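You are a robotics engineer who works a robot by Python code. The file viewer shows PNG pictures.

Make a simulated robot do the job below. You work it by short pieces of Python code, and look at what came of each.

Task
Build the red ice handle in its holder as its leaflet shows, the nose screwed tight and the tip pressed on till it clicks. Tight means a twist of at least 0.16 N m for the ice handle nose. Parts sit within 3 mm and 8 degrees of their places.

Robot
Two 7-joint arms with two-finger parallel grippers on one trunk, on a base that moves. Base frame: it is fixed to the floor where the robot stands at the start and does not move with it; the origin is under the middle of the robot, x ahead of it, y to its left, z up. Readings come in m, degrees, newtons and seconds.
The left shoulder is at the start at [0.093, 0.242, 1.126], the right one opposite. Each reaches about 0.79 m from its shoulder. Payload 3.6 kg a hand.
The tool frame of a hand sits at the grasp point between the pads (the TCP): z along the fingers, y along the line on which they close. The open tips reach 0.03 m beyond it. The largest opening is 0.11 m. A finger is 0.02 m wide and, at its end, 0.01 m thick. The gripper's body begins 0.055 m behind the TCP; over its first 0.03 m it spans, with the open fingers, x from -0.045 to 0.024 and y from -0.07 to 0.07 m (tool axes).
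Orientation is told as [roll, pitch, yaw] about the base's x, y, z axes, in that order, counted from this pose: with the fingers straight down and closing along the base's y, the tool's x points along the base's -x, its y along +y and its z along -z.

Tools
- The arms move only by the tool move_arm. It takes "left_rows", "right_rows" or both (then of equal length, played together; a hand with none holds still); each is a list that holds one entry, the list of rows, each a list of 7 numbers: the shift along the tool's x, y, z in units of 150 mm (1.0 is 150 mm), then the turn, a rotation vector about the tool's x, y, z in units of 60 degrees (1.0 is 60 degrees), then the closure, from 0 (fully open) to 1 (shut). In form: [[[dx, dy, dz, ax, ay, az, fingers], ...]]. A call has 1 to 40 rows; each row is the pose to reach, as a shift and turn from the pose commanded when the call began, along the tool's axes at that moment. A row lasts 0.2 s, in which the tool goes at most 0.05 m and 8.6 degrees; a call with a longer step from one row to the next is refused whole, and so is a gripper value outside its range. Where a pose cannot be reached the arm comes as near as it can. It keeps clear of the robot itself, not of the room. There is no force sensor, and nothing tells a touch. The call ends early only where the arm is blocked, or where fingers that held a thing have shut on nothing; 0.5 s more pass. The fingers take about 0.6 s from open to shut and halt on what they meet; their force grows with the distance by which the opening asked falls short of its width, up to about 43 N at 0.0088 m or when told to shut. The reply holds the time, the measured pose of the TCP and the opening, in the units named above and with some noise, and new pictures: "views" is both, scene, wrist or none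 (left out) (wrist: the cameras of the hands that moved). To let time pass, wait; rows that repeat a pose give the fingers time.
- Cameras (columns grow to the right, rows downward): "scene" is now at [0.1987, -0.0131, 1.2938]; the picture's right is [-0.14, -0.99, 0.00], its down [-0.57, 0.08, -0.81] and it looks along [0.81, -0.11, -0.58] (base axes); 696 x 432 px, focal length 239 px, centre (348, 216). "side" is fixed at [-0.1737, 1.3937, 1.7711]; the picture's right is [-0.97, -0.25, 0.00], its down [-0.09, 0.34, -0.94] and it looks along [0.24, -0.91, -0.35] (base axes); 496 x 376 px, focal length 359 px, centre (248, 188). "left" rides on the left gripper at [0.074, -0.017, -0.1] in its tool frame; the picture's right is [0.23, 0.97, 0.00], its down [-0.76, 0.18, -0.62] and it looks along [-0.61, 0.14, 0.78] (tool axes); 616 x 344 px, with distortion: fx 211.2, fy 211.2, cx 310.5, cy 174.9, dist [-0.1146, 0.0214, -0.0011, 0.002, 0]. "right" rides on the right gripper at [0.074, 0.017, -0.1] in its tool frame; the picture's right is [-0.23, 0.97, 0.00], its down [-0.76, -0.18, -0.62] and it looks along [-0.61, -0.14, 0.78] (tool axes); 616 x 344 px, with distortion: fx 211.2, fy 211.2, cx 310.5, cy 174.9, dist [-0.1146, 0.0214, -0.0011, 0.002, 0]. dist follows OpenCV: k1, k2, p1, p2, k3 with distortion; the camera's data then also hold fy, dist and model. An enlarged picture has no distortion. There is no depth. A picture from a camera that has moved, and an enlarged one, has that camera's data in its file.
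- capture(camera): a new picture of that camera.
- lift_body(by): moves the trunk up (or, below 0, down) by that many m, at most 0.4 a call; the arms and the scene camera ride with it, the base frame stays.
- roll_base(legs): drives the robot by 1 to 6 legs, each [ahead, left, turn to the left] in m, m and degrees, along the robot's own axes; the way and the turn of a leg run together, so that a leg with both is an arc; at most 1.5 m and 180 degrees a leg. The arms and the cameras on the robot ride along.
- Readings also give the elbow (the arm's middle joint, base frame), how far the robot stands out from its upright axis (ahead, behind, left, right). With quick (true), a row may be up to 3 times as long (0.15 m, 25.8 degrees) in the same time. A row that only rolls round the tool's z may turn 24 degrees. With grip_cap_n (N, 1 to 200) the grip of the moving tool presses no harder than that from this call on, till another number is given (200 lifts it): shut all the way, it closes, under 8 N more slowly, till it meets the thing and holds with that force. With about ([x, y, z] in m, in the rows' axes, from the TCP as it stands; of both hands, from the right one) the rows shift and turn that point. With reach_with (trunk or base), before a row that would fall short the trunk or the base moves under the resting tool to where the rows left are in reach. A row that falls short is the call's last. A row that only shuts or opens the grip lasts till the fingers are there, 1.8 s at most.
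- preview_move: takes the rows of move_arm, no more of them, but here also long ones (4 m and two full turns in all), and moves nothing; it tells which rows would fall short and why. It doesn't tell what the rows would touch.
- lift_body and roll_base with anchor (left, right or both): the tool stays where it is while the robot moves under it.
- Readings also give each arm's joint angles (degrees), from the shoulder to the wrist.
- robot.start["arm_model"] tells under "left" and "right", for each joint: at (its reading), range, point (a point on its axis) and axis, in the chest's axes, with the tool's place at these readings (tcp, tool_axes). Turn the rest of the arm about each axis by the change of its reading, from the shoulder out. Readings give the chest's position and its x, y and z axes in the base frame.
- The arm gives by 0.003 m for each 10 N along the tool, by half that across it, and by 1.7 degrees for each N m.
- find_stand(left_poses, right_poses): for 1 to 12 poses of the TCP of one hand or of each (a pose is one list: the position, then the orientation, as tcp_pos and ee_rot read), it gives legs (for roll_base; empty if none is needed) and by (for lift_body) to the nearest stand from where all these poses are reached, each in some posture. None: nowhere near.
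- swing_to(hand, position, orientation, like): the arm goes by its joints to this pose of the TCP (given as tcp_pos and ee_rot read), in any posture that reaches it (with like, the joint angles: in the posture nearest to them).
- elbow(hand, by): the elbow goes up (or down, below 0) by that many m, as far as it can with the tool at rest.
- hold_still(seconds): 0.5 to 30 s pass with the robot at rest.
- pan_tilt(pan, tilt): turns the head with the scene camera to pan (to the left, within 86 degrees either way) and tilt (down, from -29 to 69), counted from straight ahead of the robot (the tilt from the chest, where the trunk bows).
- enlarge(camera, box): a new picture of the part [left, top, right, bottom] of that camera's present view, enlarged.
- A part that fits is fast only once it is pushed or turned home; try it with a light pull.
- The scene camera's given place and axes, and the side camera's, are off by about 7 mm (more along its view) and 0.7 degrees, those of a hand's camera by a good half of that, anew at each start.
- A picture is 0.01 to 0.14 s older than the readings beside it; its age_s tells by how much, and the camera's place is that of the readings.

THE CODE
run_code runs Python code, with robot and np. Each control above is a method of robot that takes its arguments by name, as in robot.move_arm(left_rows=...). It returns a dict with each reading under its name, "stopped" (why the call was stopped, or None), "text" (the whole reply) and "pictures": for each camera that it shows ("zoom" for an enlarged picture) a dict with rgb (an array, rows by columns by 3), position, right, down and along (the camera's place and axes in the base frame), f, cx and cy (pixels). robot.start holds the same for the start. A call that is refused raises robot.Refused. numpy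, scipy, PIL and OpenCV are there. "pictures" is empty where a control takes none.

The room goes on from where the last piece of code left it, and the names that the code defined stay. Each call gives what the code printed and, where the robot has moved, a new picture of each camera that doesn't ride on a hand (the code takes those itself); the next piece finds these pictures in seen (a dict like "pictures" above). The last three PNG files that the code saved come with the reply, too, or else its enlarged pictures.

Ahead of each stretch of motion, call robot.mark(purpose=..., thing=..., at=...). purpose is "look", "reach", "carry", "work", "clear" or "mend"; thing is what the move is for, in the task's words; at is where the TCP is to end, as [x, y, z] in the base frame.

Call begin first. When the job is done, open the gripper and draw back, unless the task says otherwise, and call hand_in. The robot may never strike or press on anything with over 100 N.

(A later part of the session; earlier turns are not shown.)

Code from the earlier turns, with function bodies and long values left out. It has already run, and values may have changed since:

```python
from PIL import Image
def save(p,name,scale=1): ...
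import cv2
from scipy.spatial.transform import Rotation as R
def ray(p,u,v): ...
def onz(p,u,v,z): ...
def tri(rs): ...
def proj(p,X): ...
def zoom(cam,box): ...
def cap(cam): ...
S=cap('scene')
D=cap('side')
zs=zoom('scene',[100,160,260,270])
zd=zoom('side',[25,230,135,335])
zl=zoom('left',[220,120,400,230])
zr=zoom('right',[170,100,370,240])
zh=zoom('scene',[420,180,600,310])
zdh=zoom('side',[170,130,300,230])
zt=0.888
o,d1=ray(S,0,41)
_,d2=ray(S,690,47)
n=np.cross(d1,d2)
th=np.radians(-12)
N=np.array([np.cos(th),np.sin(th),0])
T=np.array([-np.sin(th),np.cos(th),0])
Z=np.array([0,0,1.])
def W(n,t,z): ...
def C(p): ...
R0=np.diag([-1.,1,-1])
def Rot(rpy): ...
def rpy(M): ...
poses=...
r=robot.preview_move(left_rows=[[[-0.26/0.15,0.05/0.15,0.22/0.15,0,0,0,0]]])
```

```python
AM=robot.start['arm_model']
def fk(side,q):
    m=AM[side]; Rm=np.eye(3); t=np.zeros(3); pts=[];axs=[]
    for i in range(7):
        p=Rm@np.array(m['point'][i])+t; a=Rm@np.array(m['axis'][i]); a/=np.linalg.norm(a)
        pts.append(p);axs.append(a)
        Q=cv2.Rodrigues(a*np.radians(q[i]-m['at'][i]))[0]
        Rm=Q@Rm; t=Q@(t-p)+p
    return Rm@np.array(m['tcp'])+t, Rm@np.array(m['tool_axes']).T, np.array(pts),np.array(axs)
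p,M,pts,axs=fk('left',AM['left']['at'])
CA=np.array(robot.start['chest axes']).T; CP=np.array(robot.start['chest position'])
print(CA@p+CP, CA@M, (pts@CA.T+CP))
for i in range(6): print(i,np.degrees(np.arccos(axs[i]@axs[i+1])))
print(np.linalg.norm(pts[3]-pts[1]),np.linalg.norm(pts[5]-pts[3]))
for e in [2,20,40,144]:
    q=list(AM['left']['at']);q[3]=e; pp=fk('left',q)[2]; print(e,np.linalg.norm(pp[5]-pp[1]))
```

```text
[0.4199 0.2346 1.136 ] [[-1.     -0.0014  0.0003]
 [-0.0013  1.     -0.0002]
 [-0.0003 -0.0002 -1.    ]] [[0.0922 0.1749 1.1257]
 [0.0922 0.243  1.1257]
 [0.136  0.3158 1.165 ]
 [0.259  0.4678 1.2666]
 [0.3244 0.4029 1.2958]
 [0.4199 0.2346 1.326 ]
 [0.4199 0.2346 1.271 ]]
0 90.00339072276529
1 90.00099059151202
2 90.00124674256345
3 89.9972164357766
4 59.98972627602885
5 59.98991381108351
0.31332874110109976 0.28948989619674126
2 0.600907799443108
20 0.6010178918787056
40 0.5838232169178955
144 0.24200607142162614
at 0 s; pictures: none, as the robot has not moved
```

```python
from scipy.optimize import least_squares
RNG={s:np.array(AM[s]['range']) for s in AM if s in('left','right')}
def ik(side,q0,P,M,cp,ca,center=0.0,it=60):
    q=np.array(q0,float); Pc=ca.T@(P-cp); Mc=ca.T@M; rg=RNG[side]; mid=rg.mean(1); hw=(rg[:,1]-rg[:,0])/2
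    for k in range(it):
        p,m,pts,axs=fk(side,q)
        e=np.r_[Pc-p,0.2*R.from_matrix(Mc@m.T).as_rotvec()]
        J=np.vstack([np.cross(axs,p-pts).T,0.2*axs.T])
        free=np.ones(7)
        for _ in range(3):
            Jf=J*free
            Ji=Jf.T@np.linalg.inv(Jf@Jf.T+1e-5*np.eye(6))
            dq=Ji@e
            if center and k<it-10: dq+=(np.eye(7)-Ji@Jf)@(-center*((q-mid)/hw)**3*free)
            qn=q+np.degrees(dq); bad=((qn<rg[:,0])&(q<=rg[:,0]+1e-6))|((qn>rg[:,1])&(q>=rg[:,1]-1e-6))
            if not (bad*free).any(): break
            free[bad]=0
        s=min(1,0.3/max(1e-9,np.abs(dq).max()))
        q=np.clip(q+np.degrees(dq)*s,rg[:,0],rg[:,1])
        if not center and np.linalg.norm(e)<1e-5: break
    p,m,pts,axs=fk(side,q)
    return q,np.linalg.norm(np.r_[Pc-p,0.2*R.from_matrix(Mc@m.T).as_rotvec()]),pts@ca.T+cp
def boxd(p,lo,hi):
    d=np.maximum(np.maximum(np.array(lo)-p,p-np.array(hi)),0); return np.linalg.norm(d,axis=-1)
def obst(P):
    p=np.stack([P@N,P@T,P[:,2]],1); o={}
    o['wall']=0.87-p[:,0]
    o['shelf']=boxd(p,[0.67,-2,1.28],[0.9,0.70,1.55])
    o['bag']=boxd(p,[0.50,0.03,0.8],[0.625,0.27,1.115])
    o['handles']=boxd(p,[0.50,0.09,0.8],[0.625,0.21,1.235])
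    o['leaf']=np.min([boxd(p,[0.64+0.16*s,-0.065,0.8],[0.82,0.34,0.89+0.25*s]) for s in np.linspace(0,1,11)],0)
    o['vase']=np.min([np.hypot(np.maximum(np.hypot(p[:,0]-0.61,p[:,1]-0.655)-r,0),np.maximum(p[:,2]-z,0)) for r,z in[(0.08,0.95),(0.06,1.0),(0.042,1.15)]],0)
    o['box']=boxd(p,[0.63,-0.33,0.8],[0.78,-0.12,0.99])
    return o
def clear(pts):
    seg=lambda a,b:np.linspace(a,b,12)
    res=[]
    for nm,P,r in [('upper',seg(pts[1],pts[3]),0.055),('fore',seg(pts[3],pts[5]),0.05),('wrist',seg(pts[5],pts[6]),0.055)]:
        for k,v in obst(P).items(): res.append((round(float(v.min()-r),3),nm,k))
    return min(res)
def chest(n,t,hd,dz):
    Rz=R.from_euler('z',hd,degrees=True).as_matrix()
    return W(n,t,0)+Rz@np.array([0.072,0,1.1295+dz]),Rz@CA
keys=[('plug',W(0.606,0.419,0.92),[0,0,-12]),('nose',W(0.724,0.512,0.92),[0,0,-12]),('blue',W(0.835,0.423,0.94),[0,-30,-12]),('up',W(0.56,0.40,1.15),[0,-10,-20]),('over',W(0.50,0.15,1.32),[0,0,-50]),('over2',W(0.52,-0.1,1.27),[0,0,-60]),('hold',W(0.54,-0.22,1.03),[0,0,-70])]
for st in [(0.12,0.05,-55,0.10),(0.12,0.02,-55,0.15),(0.14,0.0,-50,0.15),(0.14,0.03,-60,0.2)]:
    print(st); cp,ca=chest(*st); q=AM['left']['at']
    for nm,P,o in keys:
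        q,e,pts=ik('left',q,P,Rot(o),cp,ca,center=0.1,it=80)
        print('  ',nm,q.round(0),round(e,4),'elbow',C(pts[3]).round(2),'sh',C(pts[1]).round(2),clear(pts))
```

```text
(0.12, 0.05, -55, 0.1)
   plug [  71.  131. -108.  114.  109.  -52.   34.] 0.0 elbow [0.4  0.46 1.31] sh [0.35 0.16 1.23] (0.084, 'upper', 'handles')
   nose [  91.  116. -111.   71.  127.  -74.   14.] 0.0 elbow [0.47 0.45 1.24] sh [0.35 0.16 1.23] (0.066, 'upper', 'handles')
   blue [ 66. 111. -96.  85. 105. -27.  26.] 0.0 elbow [0.51 0.43 1.27] sh [0.35 0.16 1.23] (0.028, 'wrist', 'leaf')
   up [ 118.  147.  -65.  127.  164. -156.   81.] 0.0033 elbow [0.31 0.47 1.17] sh [0.35 0.16 1.23] (0.075, 'wrist', 'shelf')
   over [ 57. 147.  -7. 140. 164. -94.  56.] 0.0991 elbow [0.35 0.4  1.43] sh [0.35 0.16 1.23] (0.094, 'upper', 'handles')
   over2 [ -13.  139.   56.  112.  164. -100.   87.] 0.0454 elbow [0.57 0.22 1.45] sh [0.35 0.16 1.23] (0.046, 'upper', 'handles')
   hold [-66. 147.  74. 108. 122. -86.  83.] 0.0299 elbow [0.65 0.09 1.28] sh [0.35 0.16 1.23] (-0.036, 'upper', 'handles')
(0.12, 0.02, -55, 0.15)
   plug [  74.  125. -118.  104.  109.  -43.   25.] 0.0 elbow [0.43 0.43 1.34] sh [0.35 0.13 1.28] (0.085, 'upper', 'handles')
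   nose [ 120.  116. -130.   57.  118.  -79.    8.] 0.0 elbow [0.47 0.42 1.22] sh [0.35 0.13 1.28] (0.053, 'upper', 'handles')
   blue [  83.  106. -117.   74.  114.  -23.   10.] 0.0 elbow [0.51 0.4  1.28] sh [0.35 0.13 1.28] (0.028, 'wrist', 'leaf')
   up [ 126.  147.  -74.  122.  160. -164.   80.] 0.0206 elbow [0.32 0.43 1.18] sh [0.35 0.13 1.28] (0.055, 'wrist', 'shelf')
   over [ 62. 147. -19. 144. 164. -97.  52.] 0.07 elbow [0.34 0.39 1.46] sh [0.35 0.13 1.28] (0.099, 'upper', 'handles')
   over2 [-16. 139.  55. 122. 163. -96.  86.] 0.0 elbow [0.57 0.18 1.49] sh [0.35 0.13 1.28] (0.041, 'upper', 'shelf')
   hold [-66. 147.  65. 111. 115. -78.  82.] 0.0195 elbow [0.65 0.06 1.32] sh [0.35 0.13 1.28] (-0.036, 'upper', 'shelf')
(0.14, 0.0, -50, 0.15)
   plug [  72.  122. -115.  105.  107.  -43.   25.] 0.0 elbow [0.43 0.43 1.34] sh [0.36 0.13 1.28] (0.079, 'upper', 'handles')
   nose [  90.  105. -125.   60.  138.  -62.   -2.] 0.0 elbow [0.5  0.41 1.27] sh [0.36 0.13 1.28] (0.043, 'upper', 'handles')
   blue [  64.  103. -101.   77.  117.  -18.    8.] 0.0 elbow [0.52 0.4  1.3 ] sh [0.36 0.13 1.28] (0.028, 'wrist', 'leaf')
   up [ 129.  147.  -76.  125.  160. -164.   78.] 0.0077 elbow [0.3  0.42 1.17] sh [0.36 0.13 1.28] (0.07, 'wrist', 'shelf')
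   over [ 60. 147. -17. 144. 164. -94.  47.] 0.075 elbow [0.33 0.38 1.47] sh [0.36 0.13 1.28] (0.09, 'upper', 'handles')
   over2 [-18. 142.  60. 123. 163. -94.  86.] 0.0 elbow [0.58 0.18 1.5 ] sh [0.36 0.13 1.28] (0.037, 'upper', 'shelf')
   hold [-66. 147.  67. 116. 112. -74.  82.] 0.0408 elbow [0.67 0.08 1.32] sh [0.36 0.13 1.28] (-0.051, 'upper', 'shelf')
(0.14, 0.03, -60, 0.2)
   plug [  80.  125. -135.  100.  105.  -30.   21.] 0.0 elbow [0.47 0.42 1.37] sh [0.38 0.12 1.33] (0.083, 'upper', 'handles')
   nose [ 137.  130. -126.   54.  101.  -85.    6.] 0.0 elbow [0.48 0.4  1.21] sh [0.38 0.12 1.33] (0.038, 'upper', 'handles')
   blue [ 121.  122. -137.   73.   94.  -33.   14.] 0.0 elbow [0.49 0.41 1.26] sh [0.38 0.12 1.33] (0.028, 'wrist', 'leaf')
   up [  29.  147. -107.  124.  164.  -20.  -39.] 0.0516 elbow [0.47 0.31 1.56] sh [0.38 0.12 1.33] (0.046, 'wrist', 'shelf')
   over [  65.  147.  -32.  144.  164. -100.   51.] 0.0703 elbow [0.39 0.39 1.5 ] sh [0.38 0.12 1.33] (0.054, 'wrist', 'shelf')
   over2 [-16. 136.  50. 132. 153. -86.  91.] 0.0 elbow [0.61 0.16 1.53] sh [0.38 0.12 1.33] (0.0, 'upper', 'shelf')
   hold [-66. 147.  56. 113. 107. -67.  86.] 0.0188 elbow [0.67 0.02 1.37] sh [0.38 0.12 1.33] (-0.055, 'upper', 'shelf')
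at 0 s; pictures: none, as the robot has not moved
```

```python
from scipy.interpolate import PchipInterpolator, CubicSpline
from scipy.spatial.transform import Slerp
ST=dict(robot.start); LOG=[]
def upd(r):
    for k,v in r.items():
        if k not in('pictures',): ST[k]=v
    return r
def pose(side='left'): return np.array(ST[side+'_tcp_pos'],float),Rot(ST[side+'_ee_rot'])
def show(side='left'):
    print('t',ST['time_s'],'stopped',ST['stopped'],'tcp',ST[side+'_tcp_pos'],C(ST[side+'_tcp_pos']),'rot',ST[side+'_ee_rot'],'w',ST[side+'_gripper_width'],'\n  q',ST[side+'_joint angles'],'elbow',C(ST[side+'_elbow']),'base',ST['robot x, y, heading'],'chest',ST['chest position'])
GR={'left':0.0,'right':0.0}
def clo(w): return float(np.clip(1-w/0.11,0,1))
def plan(wps,side='left',v=0.04,w=7.0,ease=True):
    # wps: list of (P,rpy or matrix or None,closure or None); smooth path through them
    p0,M0=pose(side); Ps=[p0];Ms=[M0];gs=[GR[side]]
    for P,o,g in wps:
        Ps.append(np.array(P,float)); Ms.append(Ms[-1] if o is None else (Rot(o) if np.shape(o)==(3,) else np.array(o))); gs.append(gs[-1] if g is None else g)
    Ps=np.array(Ps); rs=R.from_matrix(np.array(Ms))
    d=[max(np.linalg.norm(Ps[i+1]-Ps[i])/v,np.degrees((rs[i].inv()*rs[i+1]).magnitude())/w,0.3) for i in range(len(wps))]
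    s=np.r_[0,np.cumsum(d)]; f=PchipInterpolator(s,Ps); sl=Slerp(s,rs)
    ss=np.linspace(0,s[-1],400); PP=f(ss); RR=sl(ss)
    dl=np.maximum(np.maximum(np.linalg.norm(np.diff(PP,axis=0),axis=1)/v,np.degrees((RR[:-1].inv()*RR[1:]).magnitude())/w),1e-6)
    Lc=np.r_[0,np.cumsum(dl)]; tot=Lc[-1]
    n=max(1,int(np.ceil(tot+(1.0 if ease and tot>1 else 0))))
    wt=np.ones(n)
    if ease and n>2: wt[0]=wt[-1]=0.5
    u=np.clip(np.interp(np.cumsum(wt)/wt.sum()*tot,Lc,ss),0,s[-1])
    return [(f(x),sl(x).as_matrix(),float(np.interp(x,s,gs))) for x in u]
def rows_of(path,side='left'):
    p0,M0=pose(side)
    return [[*map(float,M0.T@(P-p0)/0.15),*map(float,R.from_matrix(M0.T@M).as_rotvec(degrees=True)/60),g] for P,M,g in path]
def handpts(P,M,g):
    w=0.11*(1-g)/2
    l=[[x,s*y,z] for x in(-0.012,0.012) for s in(-1,1) for y,z in((w,0.03),(w+0.01,0.03),(w+0.02,0),(w+0.025,-0.055))]
    l+=[[x,y,z] for x in(-0.045,0.03) for y in(-0.075,-0.035,0,0.035,0.075) for z in(-0.055,-0.085,-0.12)]
    l+=[[0.095,y,z] for y in(-0.04,0.005) for z in(-0.085,-0.13)]
    return np.array(l)@M.T+P
def check(path,side='left'):
    q=ST[side+'_joint angles']; cp=np.array(ST['chest position']); ca=np.array(ST['chest axes']).T; wa=(9,);wh=(9,);em=0
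    for i,(P,M,g) in enumerate(path):
        q,e,pts=ik(side,q,P,M,cp,ca); em=max(em,e); wa=min(wa,clear(pts)+(i,))
        wh=min(wh,min((round(float(v.min()),3),k,i) for k,v in obst(handpts(P,M,g)).items()))
    print('rows',len(path),'arm',wa,'hand',wh,'ikerr',round(em,4),'q',q.round(0))
    print(robot.preview_move(**{side+'_rows':[rows_of(path,side)]})['text'])
def go(path,side='left',**kw):
    r=upd(robot.move_arm(**{side+'_rows':[rows_of(path,side)]},**kw)); GR[side]=path[-1][2]; show(side); return r
def mosaic(cam='left'):
    # full still picture plus sharp tiles, for later measuring
    return dict(full=cap(cam),tiles=[zoom(cam,b) for b in ([100,0,320,124],[300,0,520,124],[100,100,320,224],[300,100,520,224])],st=dict(ST))
V={}
V['L0']=mosaic('left'); V['R0']=mosaic('right')
V['S0']=dict(full=S,tiles=[zoom('scene',[x,y,x+232,y+144]) for y in(100,220) for x in(0,160,310,464)],st=dict(ST))
plug=np.array([0.680,0.284,0.90])
pre=np.array([0.668,0.284,0.985])
path=plan([(W(0.50,0.405,1.07),[0,-5,-3],clo(0.07)),(pre,[0,-8,-5],clo(0.05))])
check(path)
robot.mark(purpose='reach',thing='white plug of the ice handle',at=[0.68,0.284,0.925])
r=go(path); V['L1']=mosaic('left'); save(V['L1']['full'],'a.png',2)
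```

```text
rows 9 arm (0.089, 'wrist', 'bag', 8) hand (0.06, 'bag', 2) ikerr 0.0 q [ 107.   32.  -91.   58.  123. -105.   54.]
every row is in reach
t 2.9 stopped None tcp [0.6677, 0.2826, 0.9845] [0.5944 0.4152 0.9845] rot [-0.1, -8.2, -4.9] w 0.0499 
  q [107.4, 32.8, -91.5, 59.0, 123.1, -104.3, 54.1] elbow [0.2822 0.4564 1.1539] base [0.002, 0.001, -0.1] chest [0.0733, 0.0012, 1.1296]
at 3 s; pictures: scene, side, a.png
```

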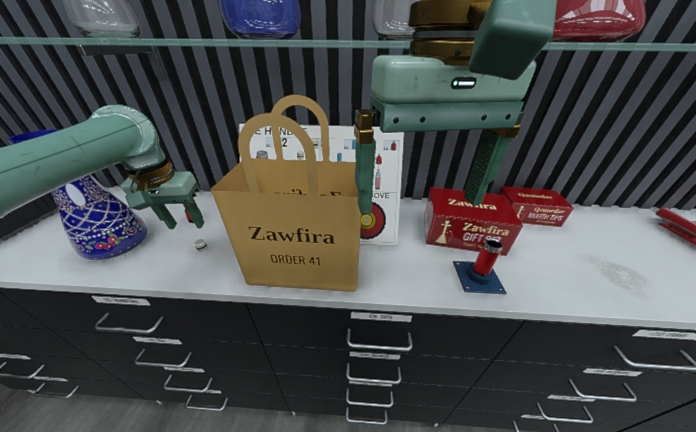

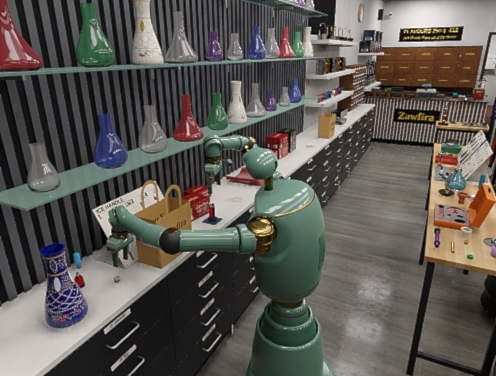

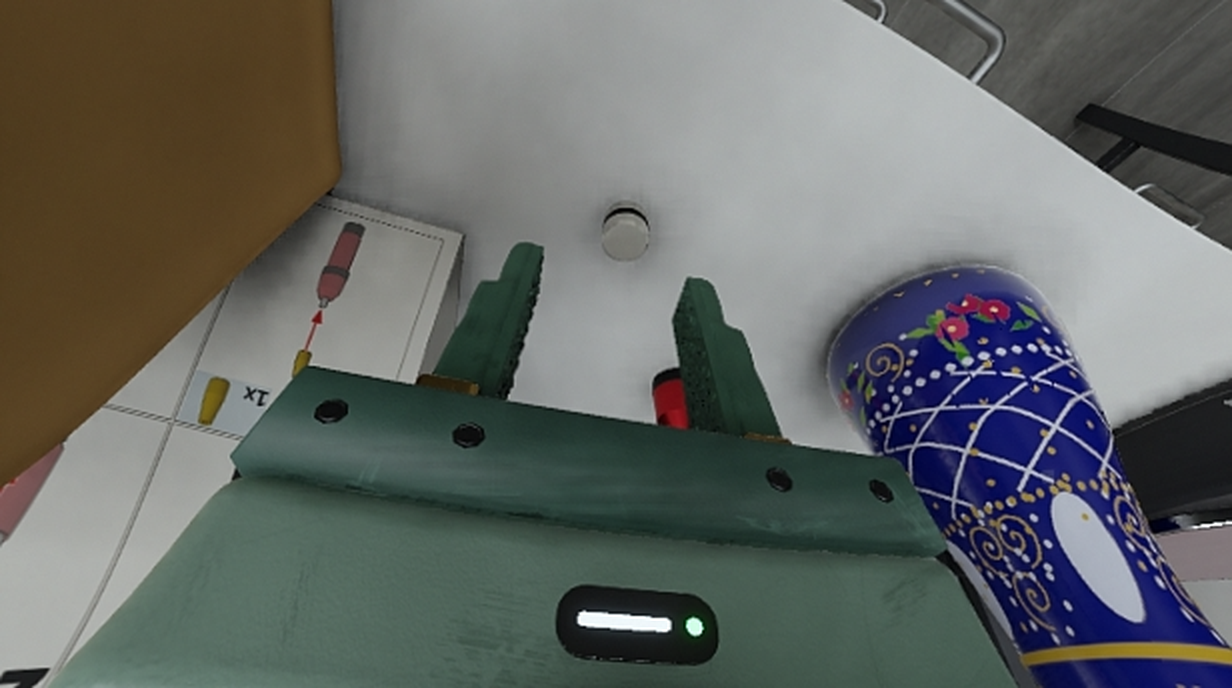

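```python
z1=zoom('scene',[90,150,260,270]); save(z1,'a.png',2)
z2=zoom('side',[160,165,250,240]); save(z2,'b.png',2)
z3=zoom('left',[0,80,260,344]); save(z3,'c.png',2)
```

```text
at 3 s; pictures: a.png, b.png, c.png
```

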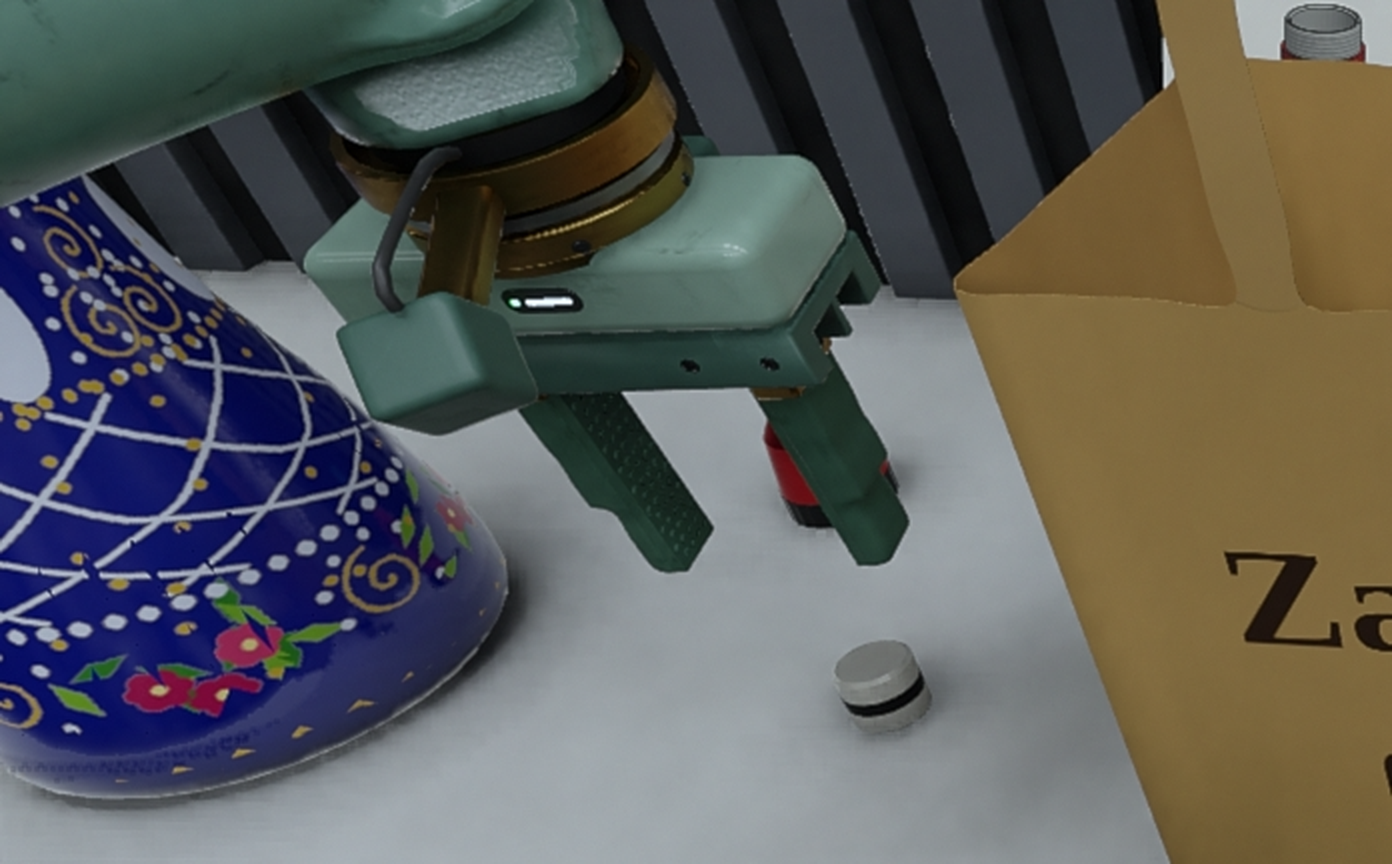

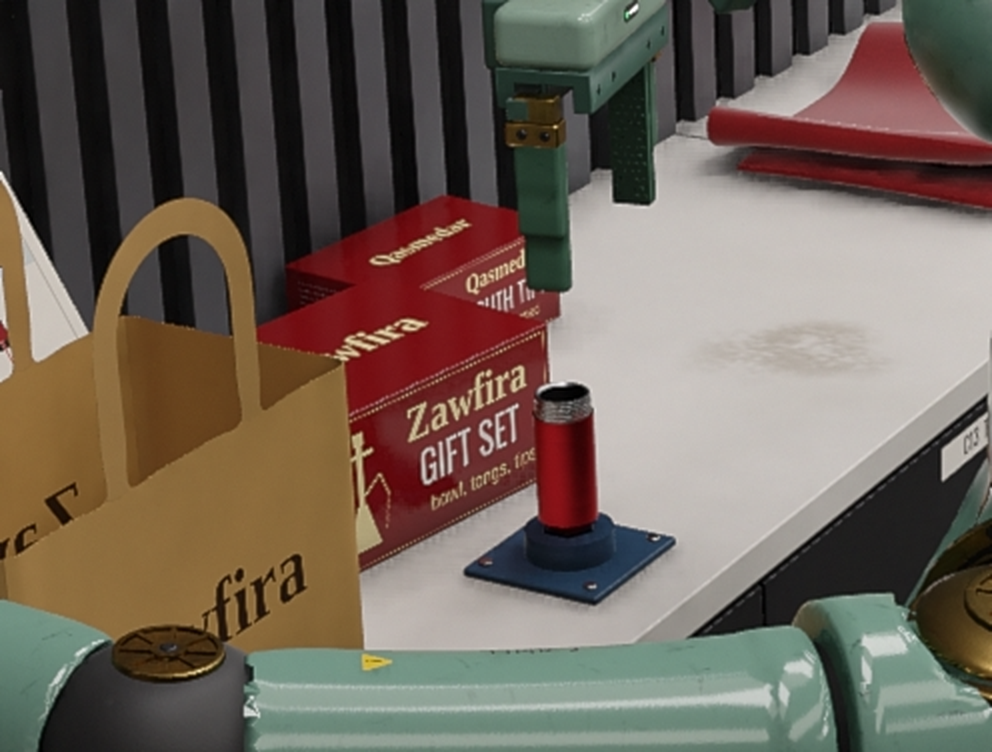

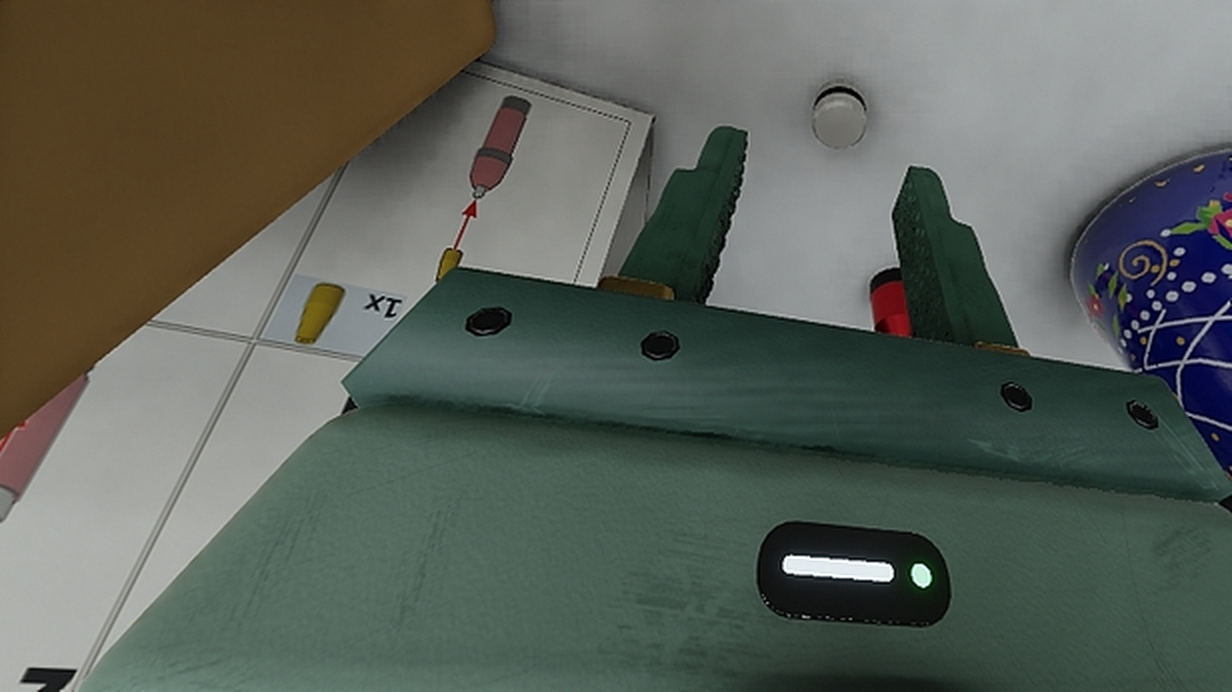

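```python
zp=zoom('left',[250,85,370,165]); V['L1']['zp']=zp; save(zp,'a.png',2)
zq=zoom('left',[150,85,270,165]); V['L1']['zq']=zq; save(zq,'b.png',2)
t=V['L0']['tiles']
im=np.vstack([t[2]['rgb'],t[3]['rgb']]); Image.fromarray(im).resize((im.shape[1]*2,im.shape[0]*2),Image.LANCZOS).save('c.png')
print(zp['f'],zp['rgb'].shape,t[2]['f'],t[3]['f'])
for nm in('L0','L1'):
    f=V[nm]['full']; s=V[nm]['st']; M=Rot(s['left_ee_rot']); print(M.T@(f['position']-s['left_tcp_pos']),M.T@f['right'],M.T@f['down'],M.T@f['along'])
print([x['position'] for x in V['L1']['tiles']],[x['along'] for x in V['L1']['tiles']])
r=robot.capture(camera='left'); print(r.keys())
```

```text
884.0 (346, 616, 3) 516.9 524.4
[ 0.0731 -0.0174 -0.1008] [ 0.2271  0.9738 -0.0003] [-0.7614  0.1773 -0.6235] [-0.6072  0.1418  0.7818]
[ 0.0722 -0.0175 -0.1002] [ 0.2266  0.974  -0.0019] [-0.7636  0.1765 -0.6214] [-0.6047  0.1423  0.7836]
[array([0.5808, 0.2727, 1.0734]), array([0.5808, 0.2727, 1.0734]), array([0.5808, 0.2727, 1.0734]), array([0.5808, 0.2727, 1.0734])] [array([ 0.7198,  0.0797, -0.6896]), array([ 0.7198,  0.0797, -0.6896]), array([ 0.7198,  0.0797, -0.6896]), array([ 0.7198,  0.0797, -0.6896])]
dict_keys(['stopped', 'text', 'taken', 'pictures'])
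at 3 s; pictures: a.png, b.png, c.png
```

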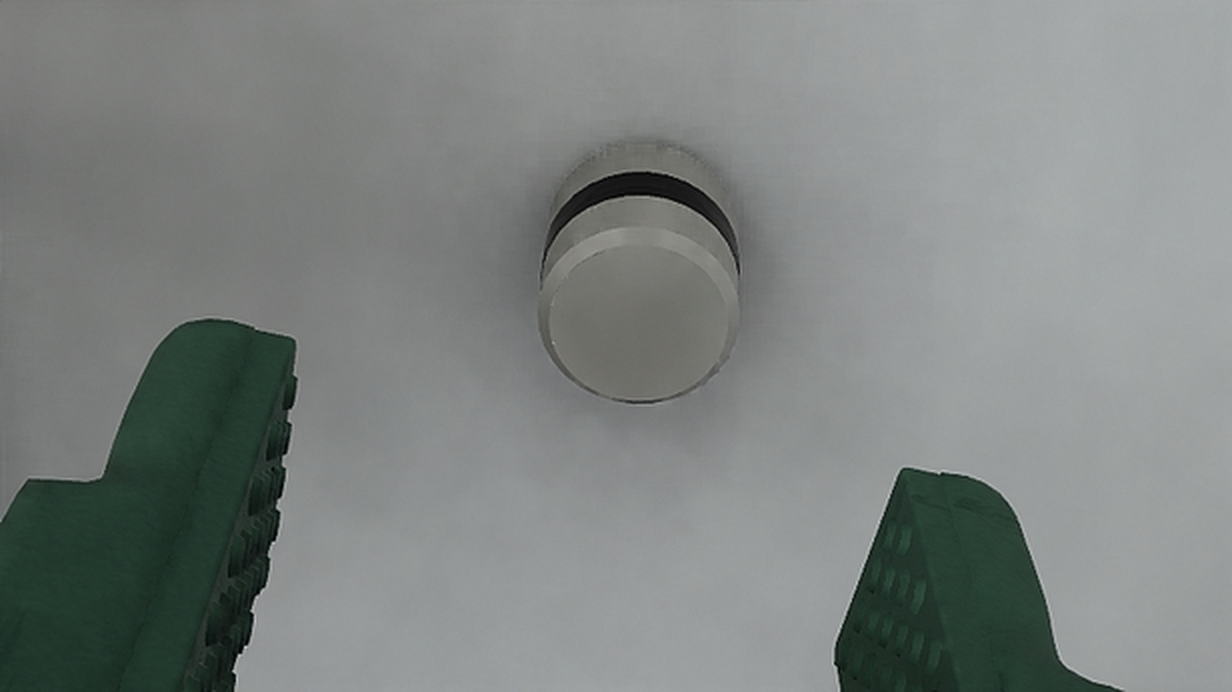

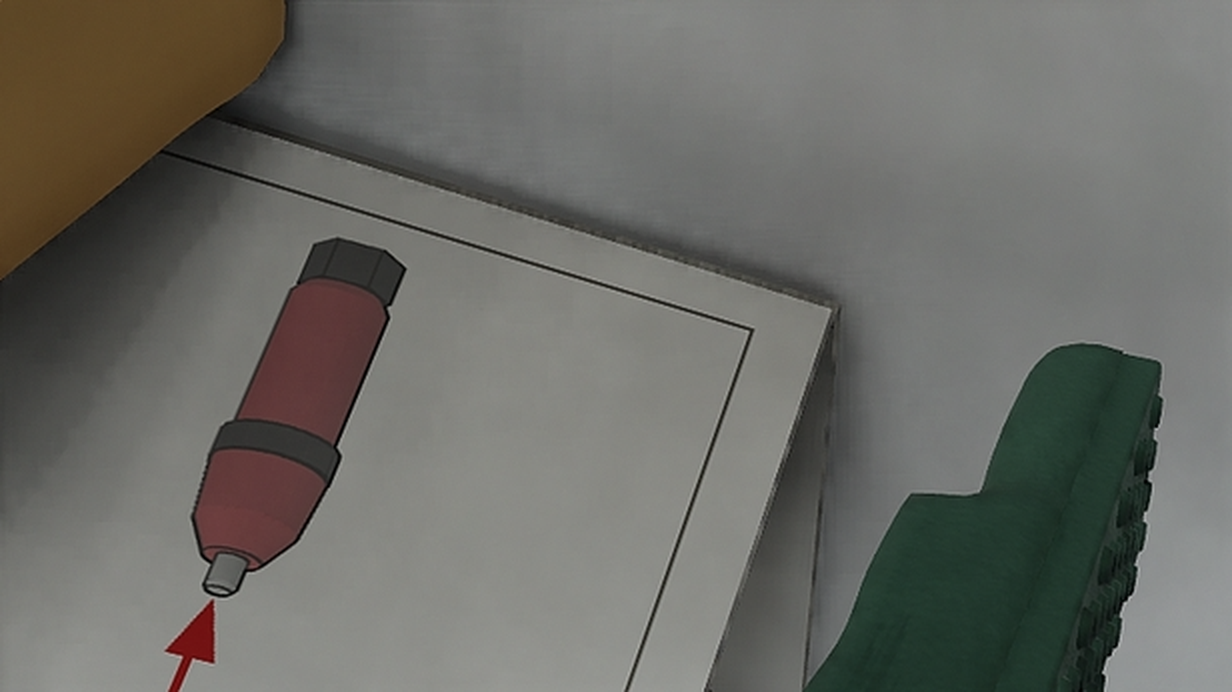

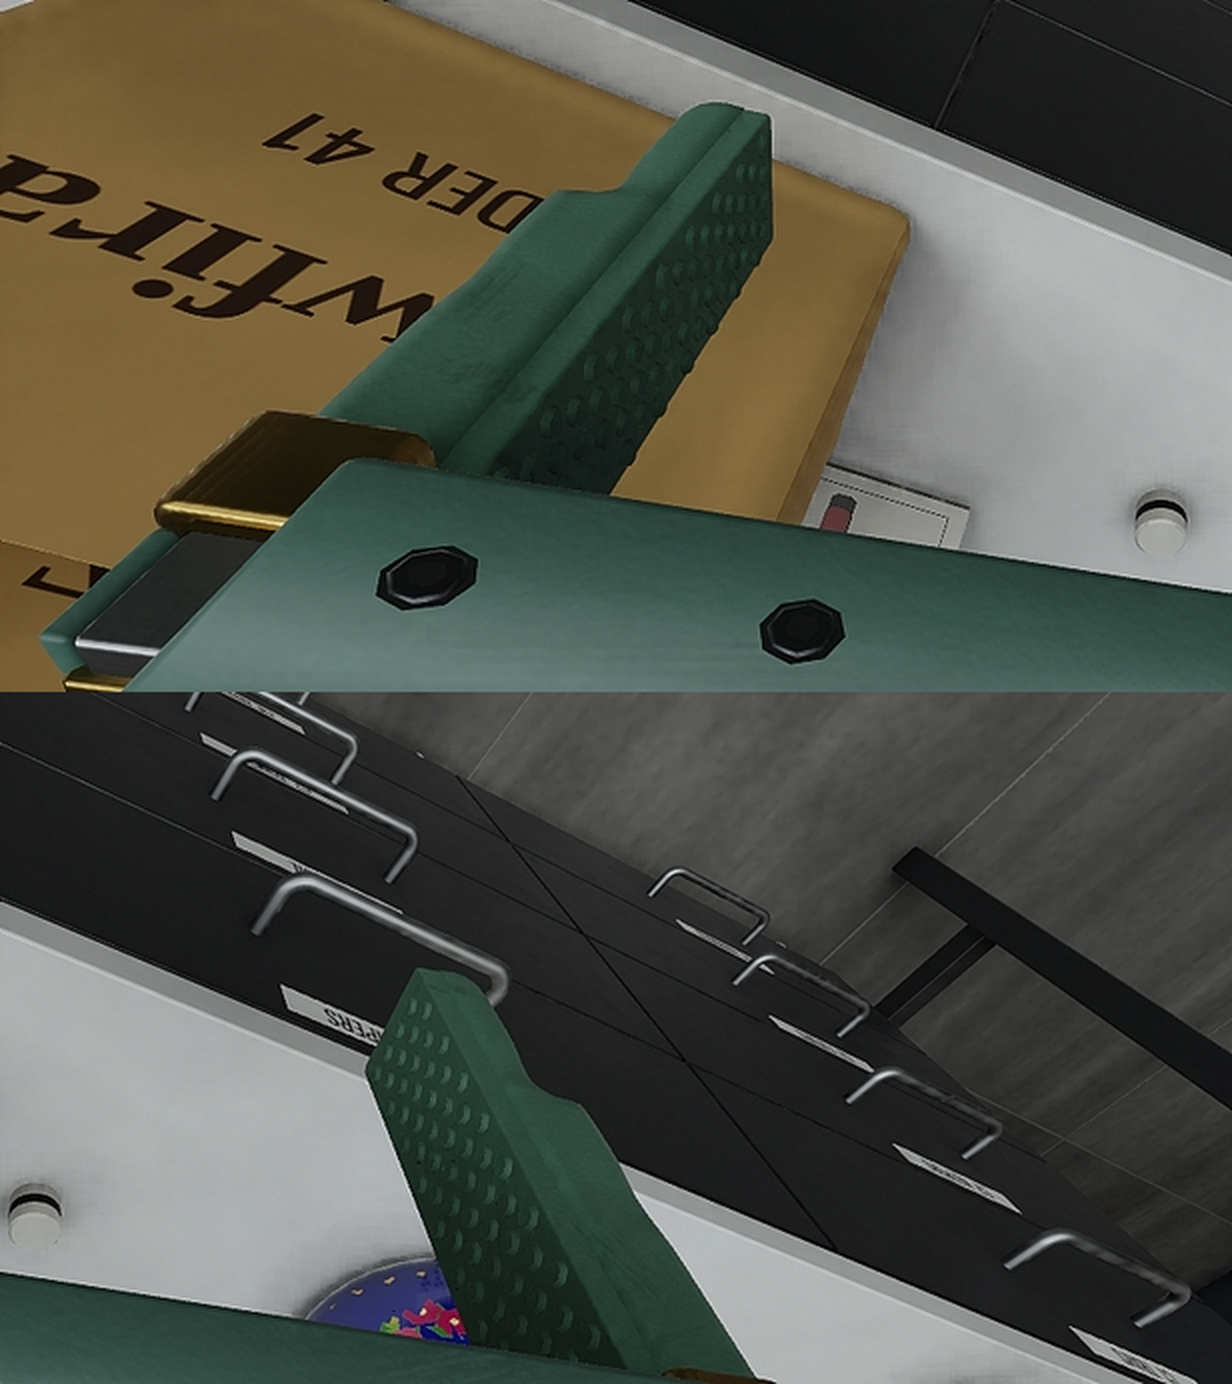

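```python
def ortho(A):
    u,s,vt=np.linalg.svd(A); return u@vt
def camM(p): return ortho(np.stack([p['right'],p['down'],p['along']],1))
MNT={'left':(np.array([0.0737,-0.0172,-0.1002]),ortho(np.array([[0.2272,0.9738,0],[-0.7615,0.1777,-0.6233],[-0.607,0.1416,0.782]]).T)),
     'right':(np.array([0.0737,0.0172,-0.1002]),ortho(np.array([[-0.2272,0.9738,0],[-0.7615,-0.1777,-0.6233],[-0.607,-0.1416,0.782]]).T))}
def tool_from(p,side='left'):
    M=camM(p)@MNT[side][1].T; return p['position']-M@MNT[side][0],M
CAL={c:np.zeros(6) for c in('scene','side','left','right')}
def fix(p,cam,cal=None):
    c=(cal or CAL)[cam]; A=camM(p); q=dict(p); q['position']=p['position']+A@c[:3]; B=A@cv2.Rodrigues(c[3:])[0]
    q['right'],q['down'],q['along']=B.T; return q
OBS=[]  # (cam,pic,name,u,v,sigma_rad)
FOBS=[] # (cam,pic,(P,M),w,sx,sy,u,v)
def ob(cam,p,name,u,v,s=2,sg=0.0015): OBS.append((cam,{k:x for k,x in p.items() if k!='rgb'},name,(u+0.5)/s-0.5,(v+0.5)/s-0.5,sg))
def fob(cam,p,PM,w,sx,sy,u,v,s=2,sg=0.002): FOBS.append((cam,{k:x for k,x in p.items() if k!='rgb'},PM,w,sx,sy,(u+0.5)/s-0.5,(v+0.5)/s-0.5,sg))
T0=tool_from(V['L0']['full']);T1=tool_from(zp)
fob('left',zp,T1,0.05,1,-1,297,339);fob('left',zp,T1,0.05,1,1,902,467);fob('left',zp,T1,0.05,-1,1,835,652)
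fob('left',t[2],T0,0.11,1,-1,770,115);fob('left',t[2],T0,0.11,-1,-1,773,243);fob('left',t[3],T0,0.11,1,1,417,277);fob('left',t[3],T0,0.11,-1,1,366,380)
fob('scene',z1,T1,0.05,1,1,688,571);fob('scene',z1,T1,0.05,-1,1,714,528);fob('scene',z1,T1,0.05,1,-1,858,563)
fob('scene',zs,T0,0.11,1,-1,428,744)
ob('left',zp,'plug',638,323);ob('left',zl,'plug',593,496);ob('scene',z1,'plug',874,662);ob('side',zd,'plug',761,345)
ob('left',zq,'lfr',753,330);ob('left',t[2],'lfr',949,516)
ob('left',zq,'lc',832,310);ob('left',t[2],'lc',968,508);ob('side',zd,'lc',821,272)
ob('scene',zh,'body',295,211,1);ob('right',zr,'body',304,340);ob('side',z2,'body',563,391)
ob('scene',zh,'bFR',318,360,1);ob('right',zr,'bFR',291,158);ob('side',z2,'bFR',654,537)
ob('scene',zh,'bFL',208,354,1);ob('right',zr,'bFL',443,156);ob('side',z2,'bFL',591,585)
ob('scene',zh,'bBL',175,274,1);ob('side',z2,'bBL',486,562)
ob('scene',zs,'nosetop',757,325);ob('side',zd,'nosetop',479,306)
PTS={}
def bundle(verbose=True):
    global FP
    names=sorted({o[2] for o in OBS}); cams=list(CAL)
    x0=np.r_[np.concatenate([CAL[c] for c in cams]),[0.009,0.0005,0.03],np.concatenate([PTS.get(n,tri([ray(o[1],o[3],o[4]) for o in OBS if o[2]==n])[0]) for n in names])]
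    def res(x):
        cal={c:x[6*i:6*i+6] for i,c in enumerate(cams)}; fp=x[24:27]; P=dict(zip(names,x[27:].reshape(-1,3))); r=[]
        for c,p,n,u,v,sg in OBS: r+=list((proj(fix(p,c,cal),P[n])[0]-[u,v])/p['f']/sg)
        for c,p,(Pt,M),w,sx,sy,u,v,sg in FOBS: r+=list((proj(fix(p,c,cal),Pt+M@[sx*fp[0],sy*(w/2+fp[1]),fp[2]])[0]-[u,v])/p['f']/sg)
        for c in cams:
            k=1 if c in('scene','side') else 0.55
            r+=list(cal[c][:3]/(0.006*k))+list(cal[c][3:]/np.radians(0.6*k))
        r+=list((fp-[0.009,0.0005,0.03])/[0.002,0.0005,0.0007])
        return np.array(r)
    s=least_squares(res,x0,x_scale=0.001); x=s.x; cov=np.sqrt(np.diag(np.linalg.inv(s.jac.T@s.jac)))
    for i,c in enumerate(cams):
        CAL[c]=x[6*i:6*i+6]; print(c,(CAL[c][:3]*1000).round(1),np.degrees(CAL[c][3:]).round(2),'+-',(cov[6*i:6*i+3]*1000).round(1),np.degrees(cov[6*i+3:6*i+6]).round(2))
    FP=x[24:27]; print('finger',FP)
    for i,n in enumerate(names): PTS[n]=x[27+3*i:30+3*i]; print(n,PTS[n],cov[27+3*i:30+3*i])
    r=s.fun[:2*(len(OBS)+len(FOBS))].reshape(-1,2); lab=[(o[0],o[2]) for o in OBS]+[(o[0],o[3],o[4],o[5]) for o in FOBS]
    print('rms',np.sqrt((r**2).mean()),[(l,e.round(1)) for l,e in zip(lab,r) if np.abs(e).max()>1.5])
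bundle(); print(T0[0],T1[0],rpy(T1[1]))
```

```text
scene [-1.5  0.4 -5.4] [-0.58  0.97  0.11] +- [2.8 1.4 2.4] [0.19 0.14 0.27]
side [-1.8  0.1 -0.9] [-0.47 -0.24  0.4 ] +- [5.7 5.7 5.7] [0.21 0.18 0.34]
left [ 3.9  1.5 -3.1] [ 0.1  -0.19  0.07] +- [0.4 0.6 1. ] [0.13 0.13 0.14]
right [0.5 0.9 0.9] [-0.02  0.05 -0.11] +- [2.8 2.8 3. ] [0.28 0.28 0.3 ]
finger [0.0097 0.0007 0.0302]
bBL [ 0.5491 -0.3388  0.8679] [0.0056 0.0069 0.0076]
bFL [ 0.4797 -0.3225  0.8689] [0.0042 0.0066 0.0075]
bFR [ 0.4652 -0.3921  0.868 ] [0.0043 0.0083 0.0084]
body [ 0.5043 -0.3632  0.9673] [0.0053 0.0081 0.007 ]
lc [0.7206 0.1944 0.8624] [0.0016 0.0011 0.0026]
lfr [0.7203 0.1858 0.8705] [0.0017 0.0012 0.0026]
nosetop [0.8361 0.3504 0.9236] [0.0025 0.0015 0.0021]
plug [0.6997 0.2887 0.8818] [0.0011 0.0004 0.0018]
rms 0.3475672052739229 []
[0.4222 0.233  1.1368] [0.6689 0.2823 0.9845] [-0.0208 -8.0295 -4.9356]
at 3 s; pictures: none, as the robot has not moved
```

```python
def circ(c,r,ax=(0,0,1),n=48):
    ax=np.array(ax,float);ax/=np.linalg.norm(ax); a=np.cross(ax,[0,1,0.01]);a/=np.linalg.norm(a);b=np.cross(ax,a); t=np.linspace(0,2*np.pi,n,endpoint=False)
    return np.array(c)+r*(np.outer(np.cos(t),a)+np.outer(np.sin(t),b))
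def overlay(p,cam,sets,name,s=2,crop=None):
    im=np.array(Image.fromarray(p['rgb']).resize((p['rgb'].shape[1]*s,p['rgb'].shape[0]*s),Image.LANCZOS)); q=fix(p,cam)
    cols=[(0,255,0),(255,0,255),(255,255,0),(0,255,255),(255,128,0)]
    for i,P in enumerate(sets):
        for u,v in (proj(q,P)+0.5)*s-0.5: cv2.circle(im,(int(u*16),int(v*16)),20,cols[i%5],-1,cv2.LINE_AA,4)
    if crop is not None: im=im[crop[1]*s:crop[3]*s,crop[0]*s:crop[2]*s]
    Image.fromarray(im).save(name)
pc=PTS['plug']
overlay(zp,'left',[circ(pc,0.0112),circ(pc-[0,0,0.0015],0.0126),circ(pc-[0,0,0.0185],0.0126)],'a.png',4,(220,40,420,230))
overlay(z1,'scene',[circ(pc,0.0112),circ(pc-[0,0,0.0015],0.0126),circ(pc-[0,0,0.0185],0.0126)],'b.png',8,(390,295,490,390))
zb=zoom('scene',[440,230,540,300]); bc=PTS['body']
overlay(zb,'scene',[circ(bc,0.014),circ(bc,0.016),circ(bc-[0,0,0.085],0.017)],'c.png',2)
```

```text
at 3 s; pictures: a.png, b.png, c.png
```

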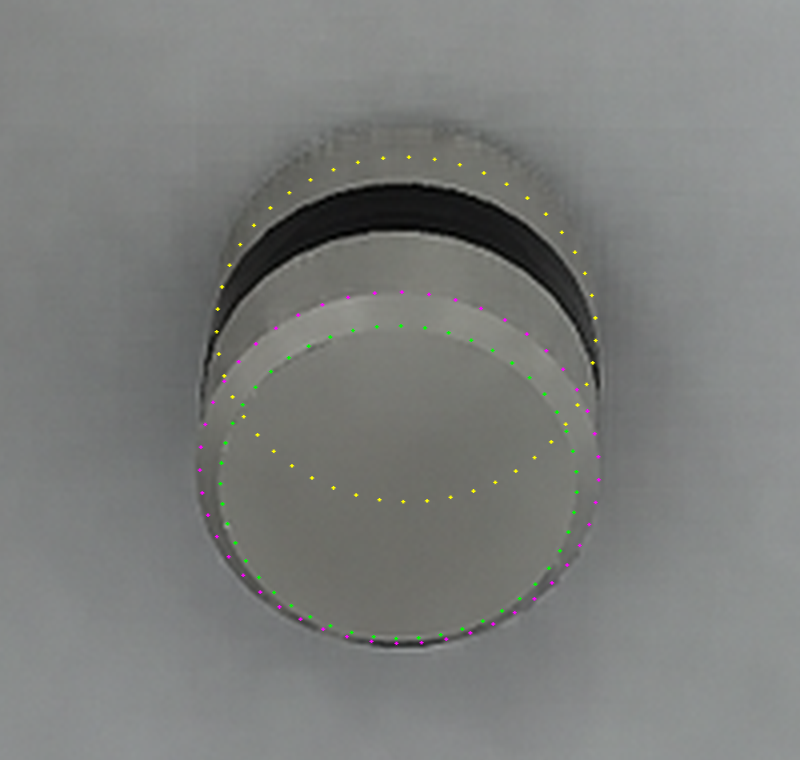

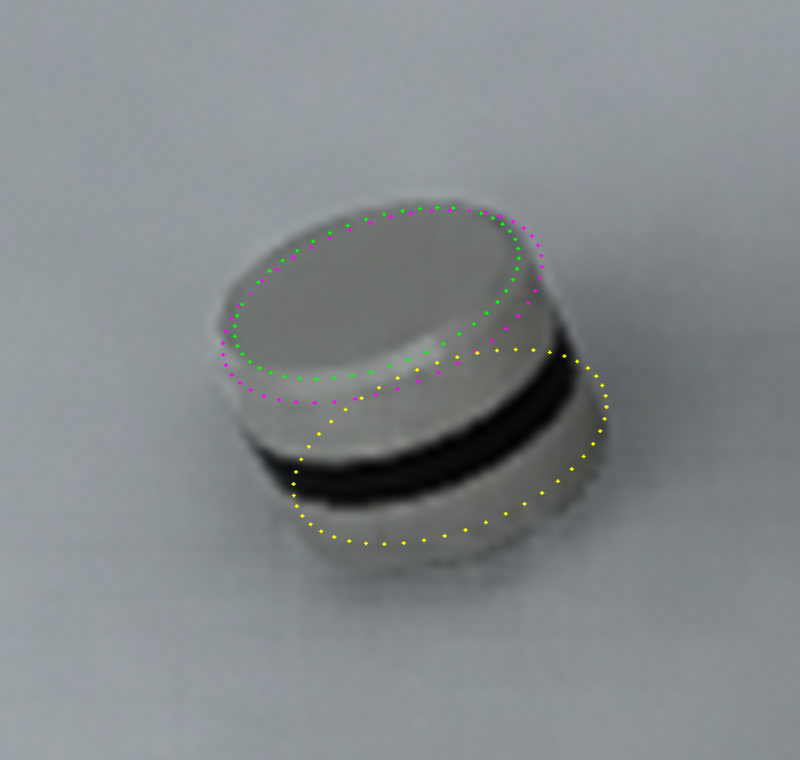

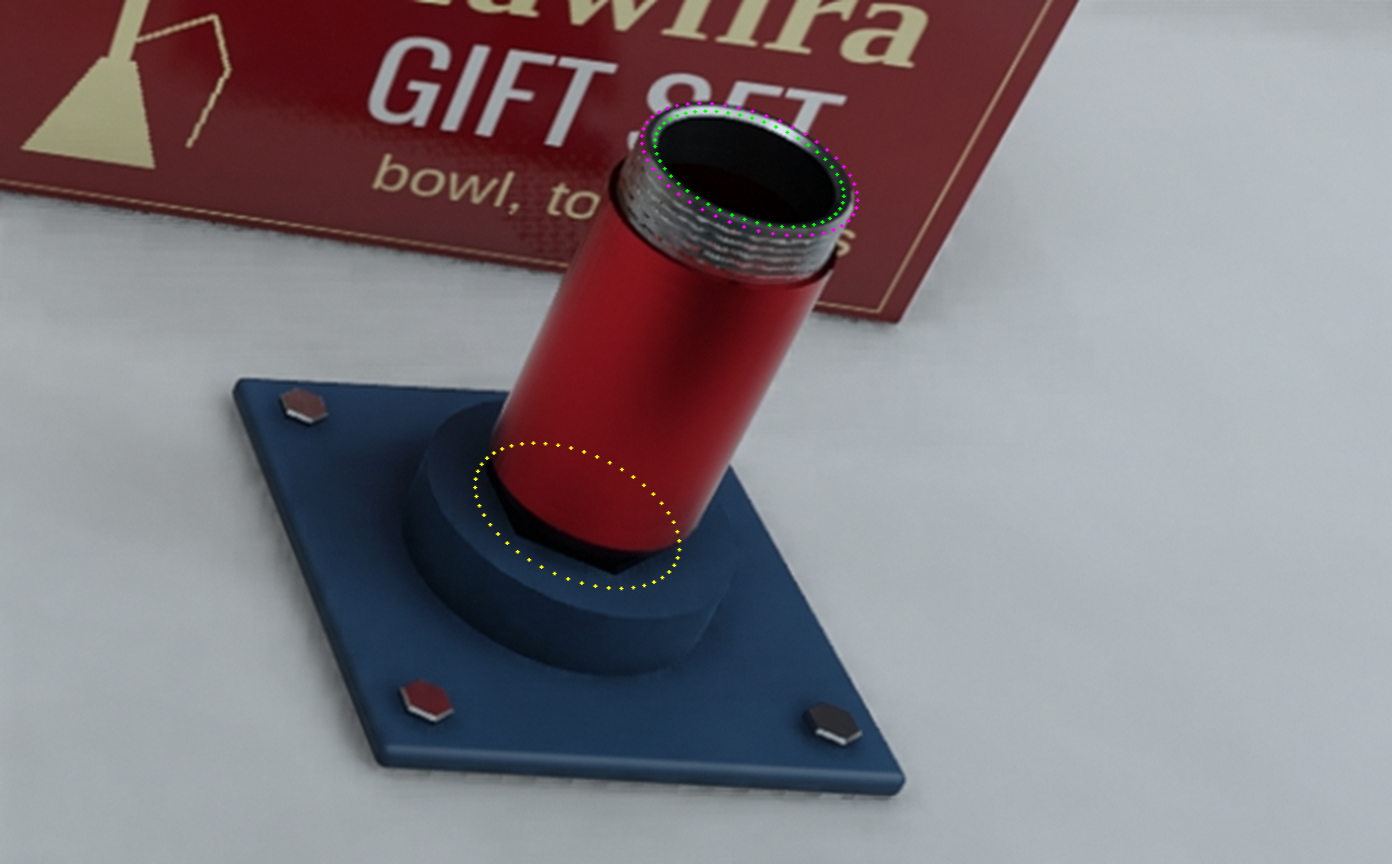

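```python
def sync(side='left'):
    P,M=tool_from(cap(side),side); ST[side+'_tcp_meas']=ST[side+'_tcp_pos']; return P,M
CMD={}
_pose_meas=pose
def pose(side='left'):
    return CMD[side] if side in CMD else (np.array(ST[side+'_tcp_pos'],float),Rot(ST[side+'_ee_rot']))
def go(path,side='left',**kw):
    r=upd(robot.move_arm(**{side+'_rows':[rows_of(path,side)]},**kw)); GR[side]=path[-1][2]; show(side)
    P,M=sync(side); print('  aim',path[-1][0],'cam-tcp',P,rpy(M).round(2)); CMD[side]=(P,M); return r
CMD['left']=T1
Mg=Rot([0,-8,-5]); Pg=np.array([0.6997,0.2887,0.8765])-Mg@[0,0,0.024]
path=plan([(Pg+[-0.003,0,0.03],Mg,None),(Pg,Mg,clo(0.045))],v=0.025); check(path)
robot.mark(purpose='reach',thing='white plug of the ice handle',at=list(map(float,Pg)))
r=go(path); V['L2']=mosaic('left'); zp2=zoom('left',[250,105,370,185]); V['L2']['zp']=zp2
overlay(zp2,'left',[circ(pc,0.0112),circ(pc-[0,0,0.0015],0.0127),circ(pc-[0,0,0.0225],0.0127)],'a.png',2); save(V['L2']['full'],'b.png',2)
```

```text
rows 5 arm (0.084, 'wrist', 'leaf', 4) hand (0.027, 'leaf', 4) ikerr 0.0 q [ 98.  25. -91.  42. 116. -94.  40.]
every row is in reach
t 4.5 stopped None tcp [0.695, 0.2902, 0.9011] [0.6195 0.4284 0.9011] rot [-0.1, -7.8, -4.9] w 0.0442 
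  q [97.9, 25.8, -89.4, 43.3, 115.3, -94.7, 41.3] elbow [0.3033 0.4255 1.1083] base [0.002, 0.001, -0.1] chest [0.0734, 0.0012, 1.1296]
  aim [0.6964 0.289  0.9003] cam-tcp [0.6964 0.2908 0.9008] [-0.07 -7.73 -5.03]
at 5 s; pictures: scene, side, a.png, b.png
```

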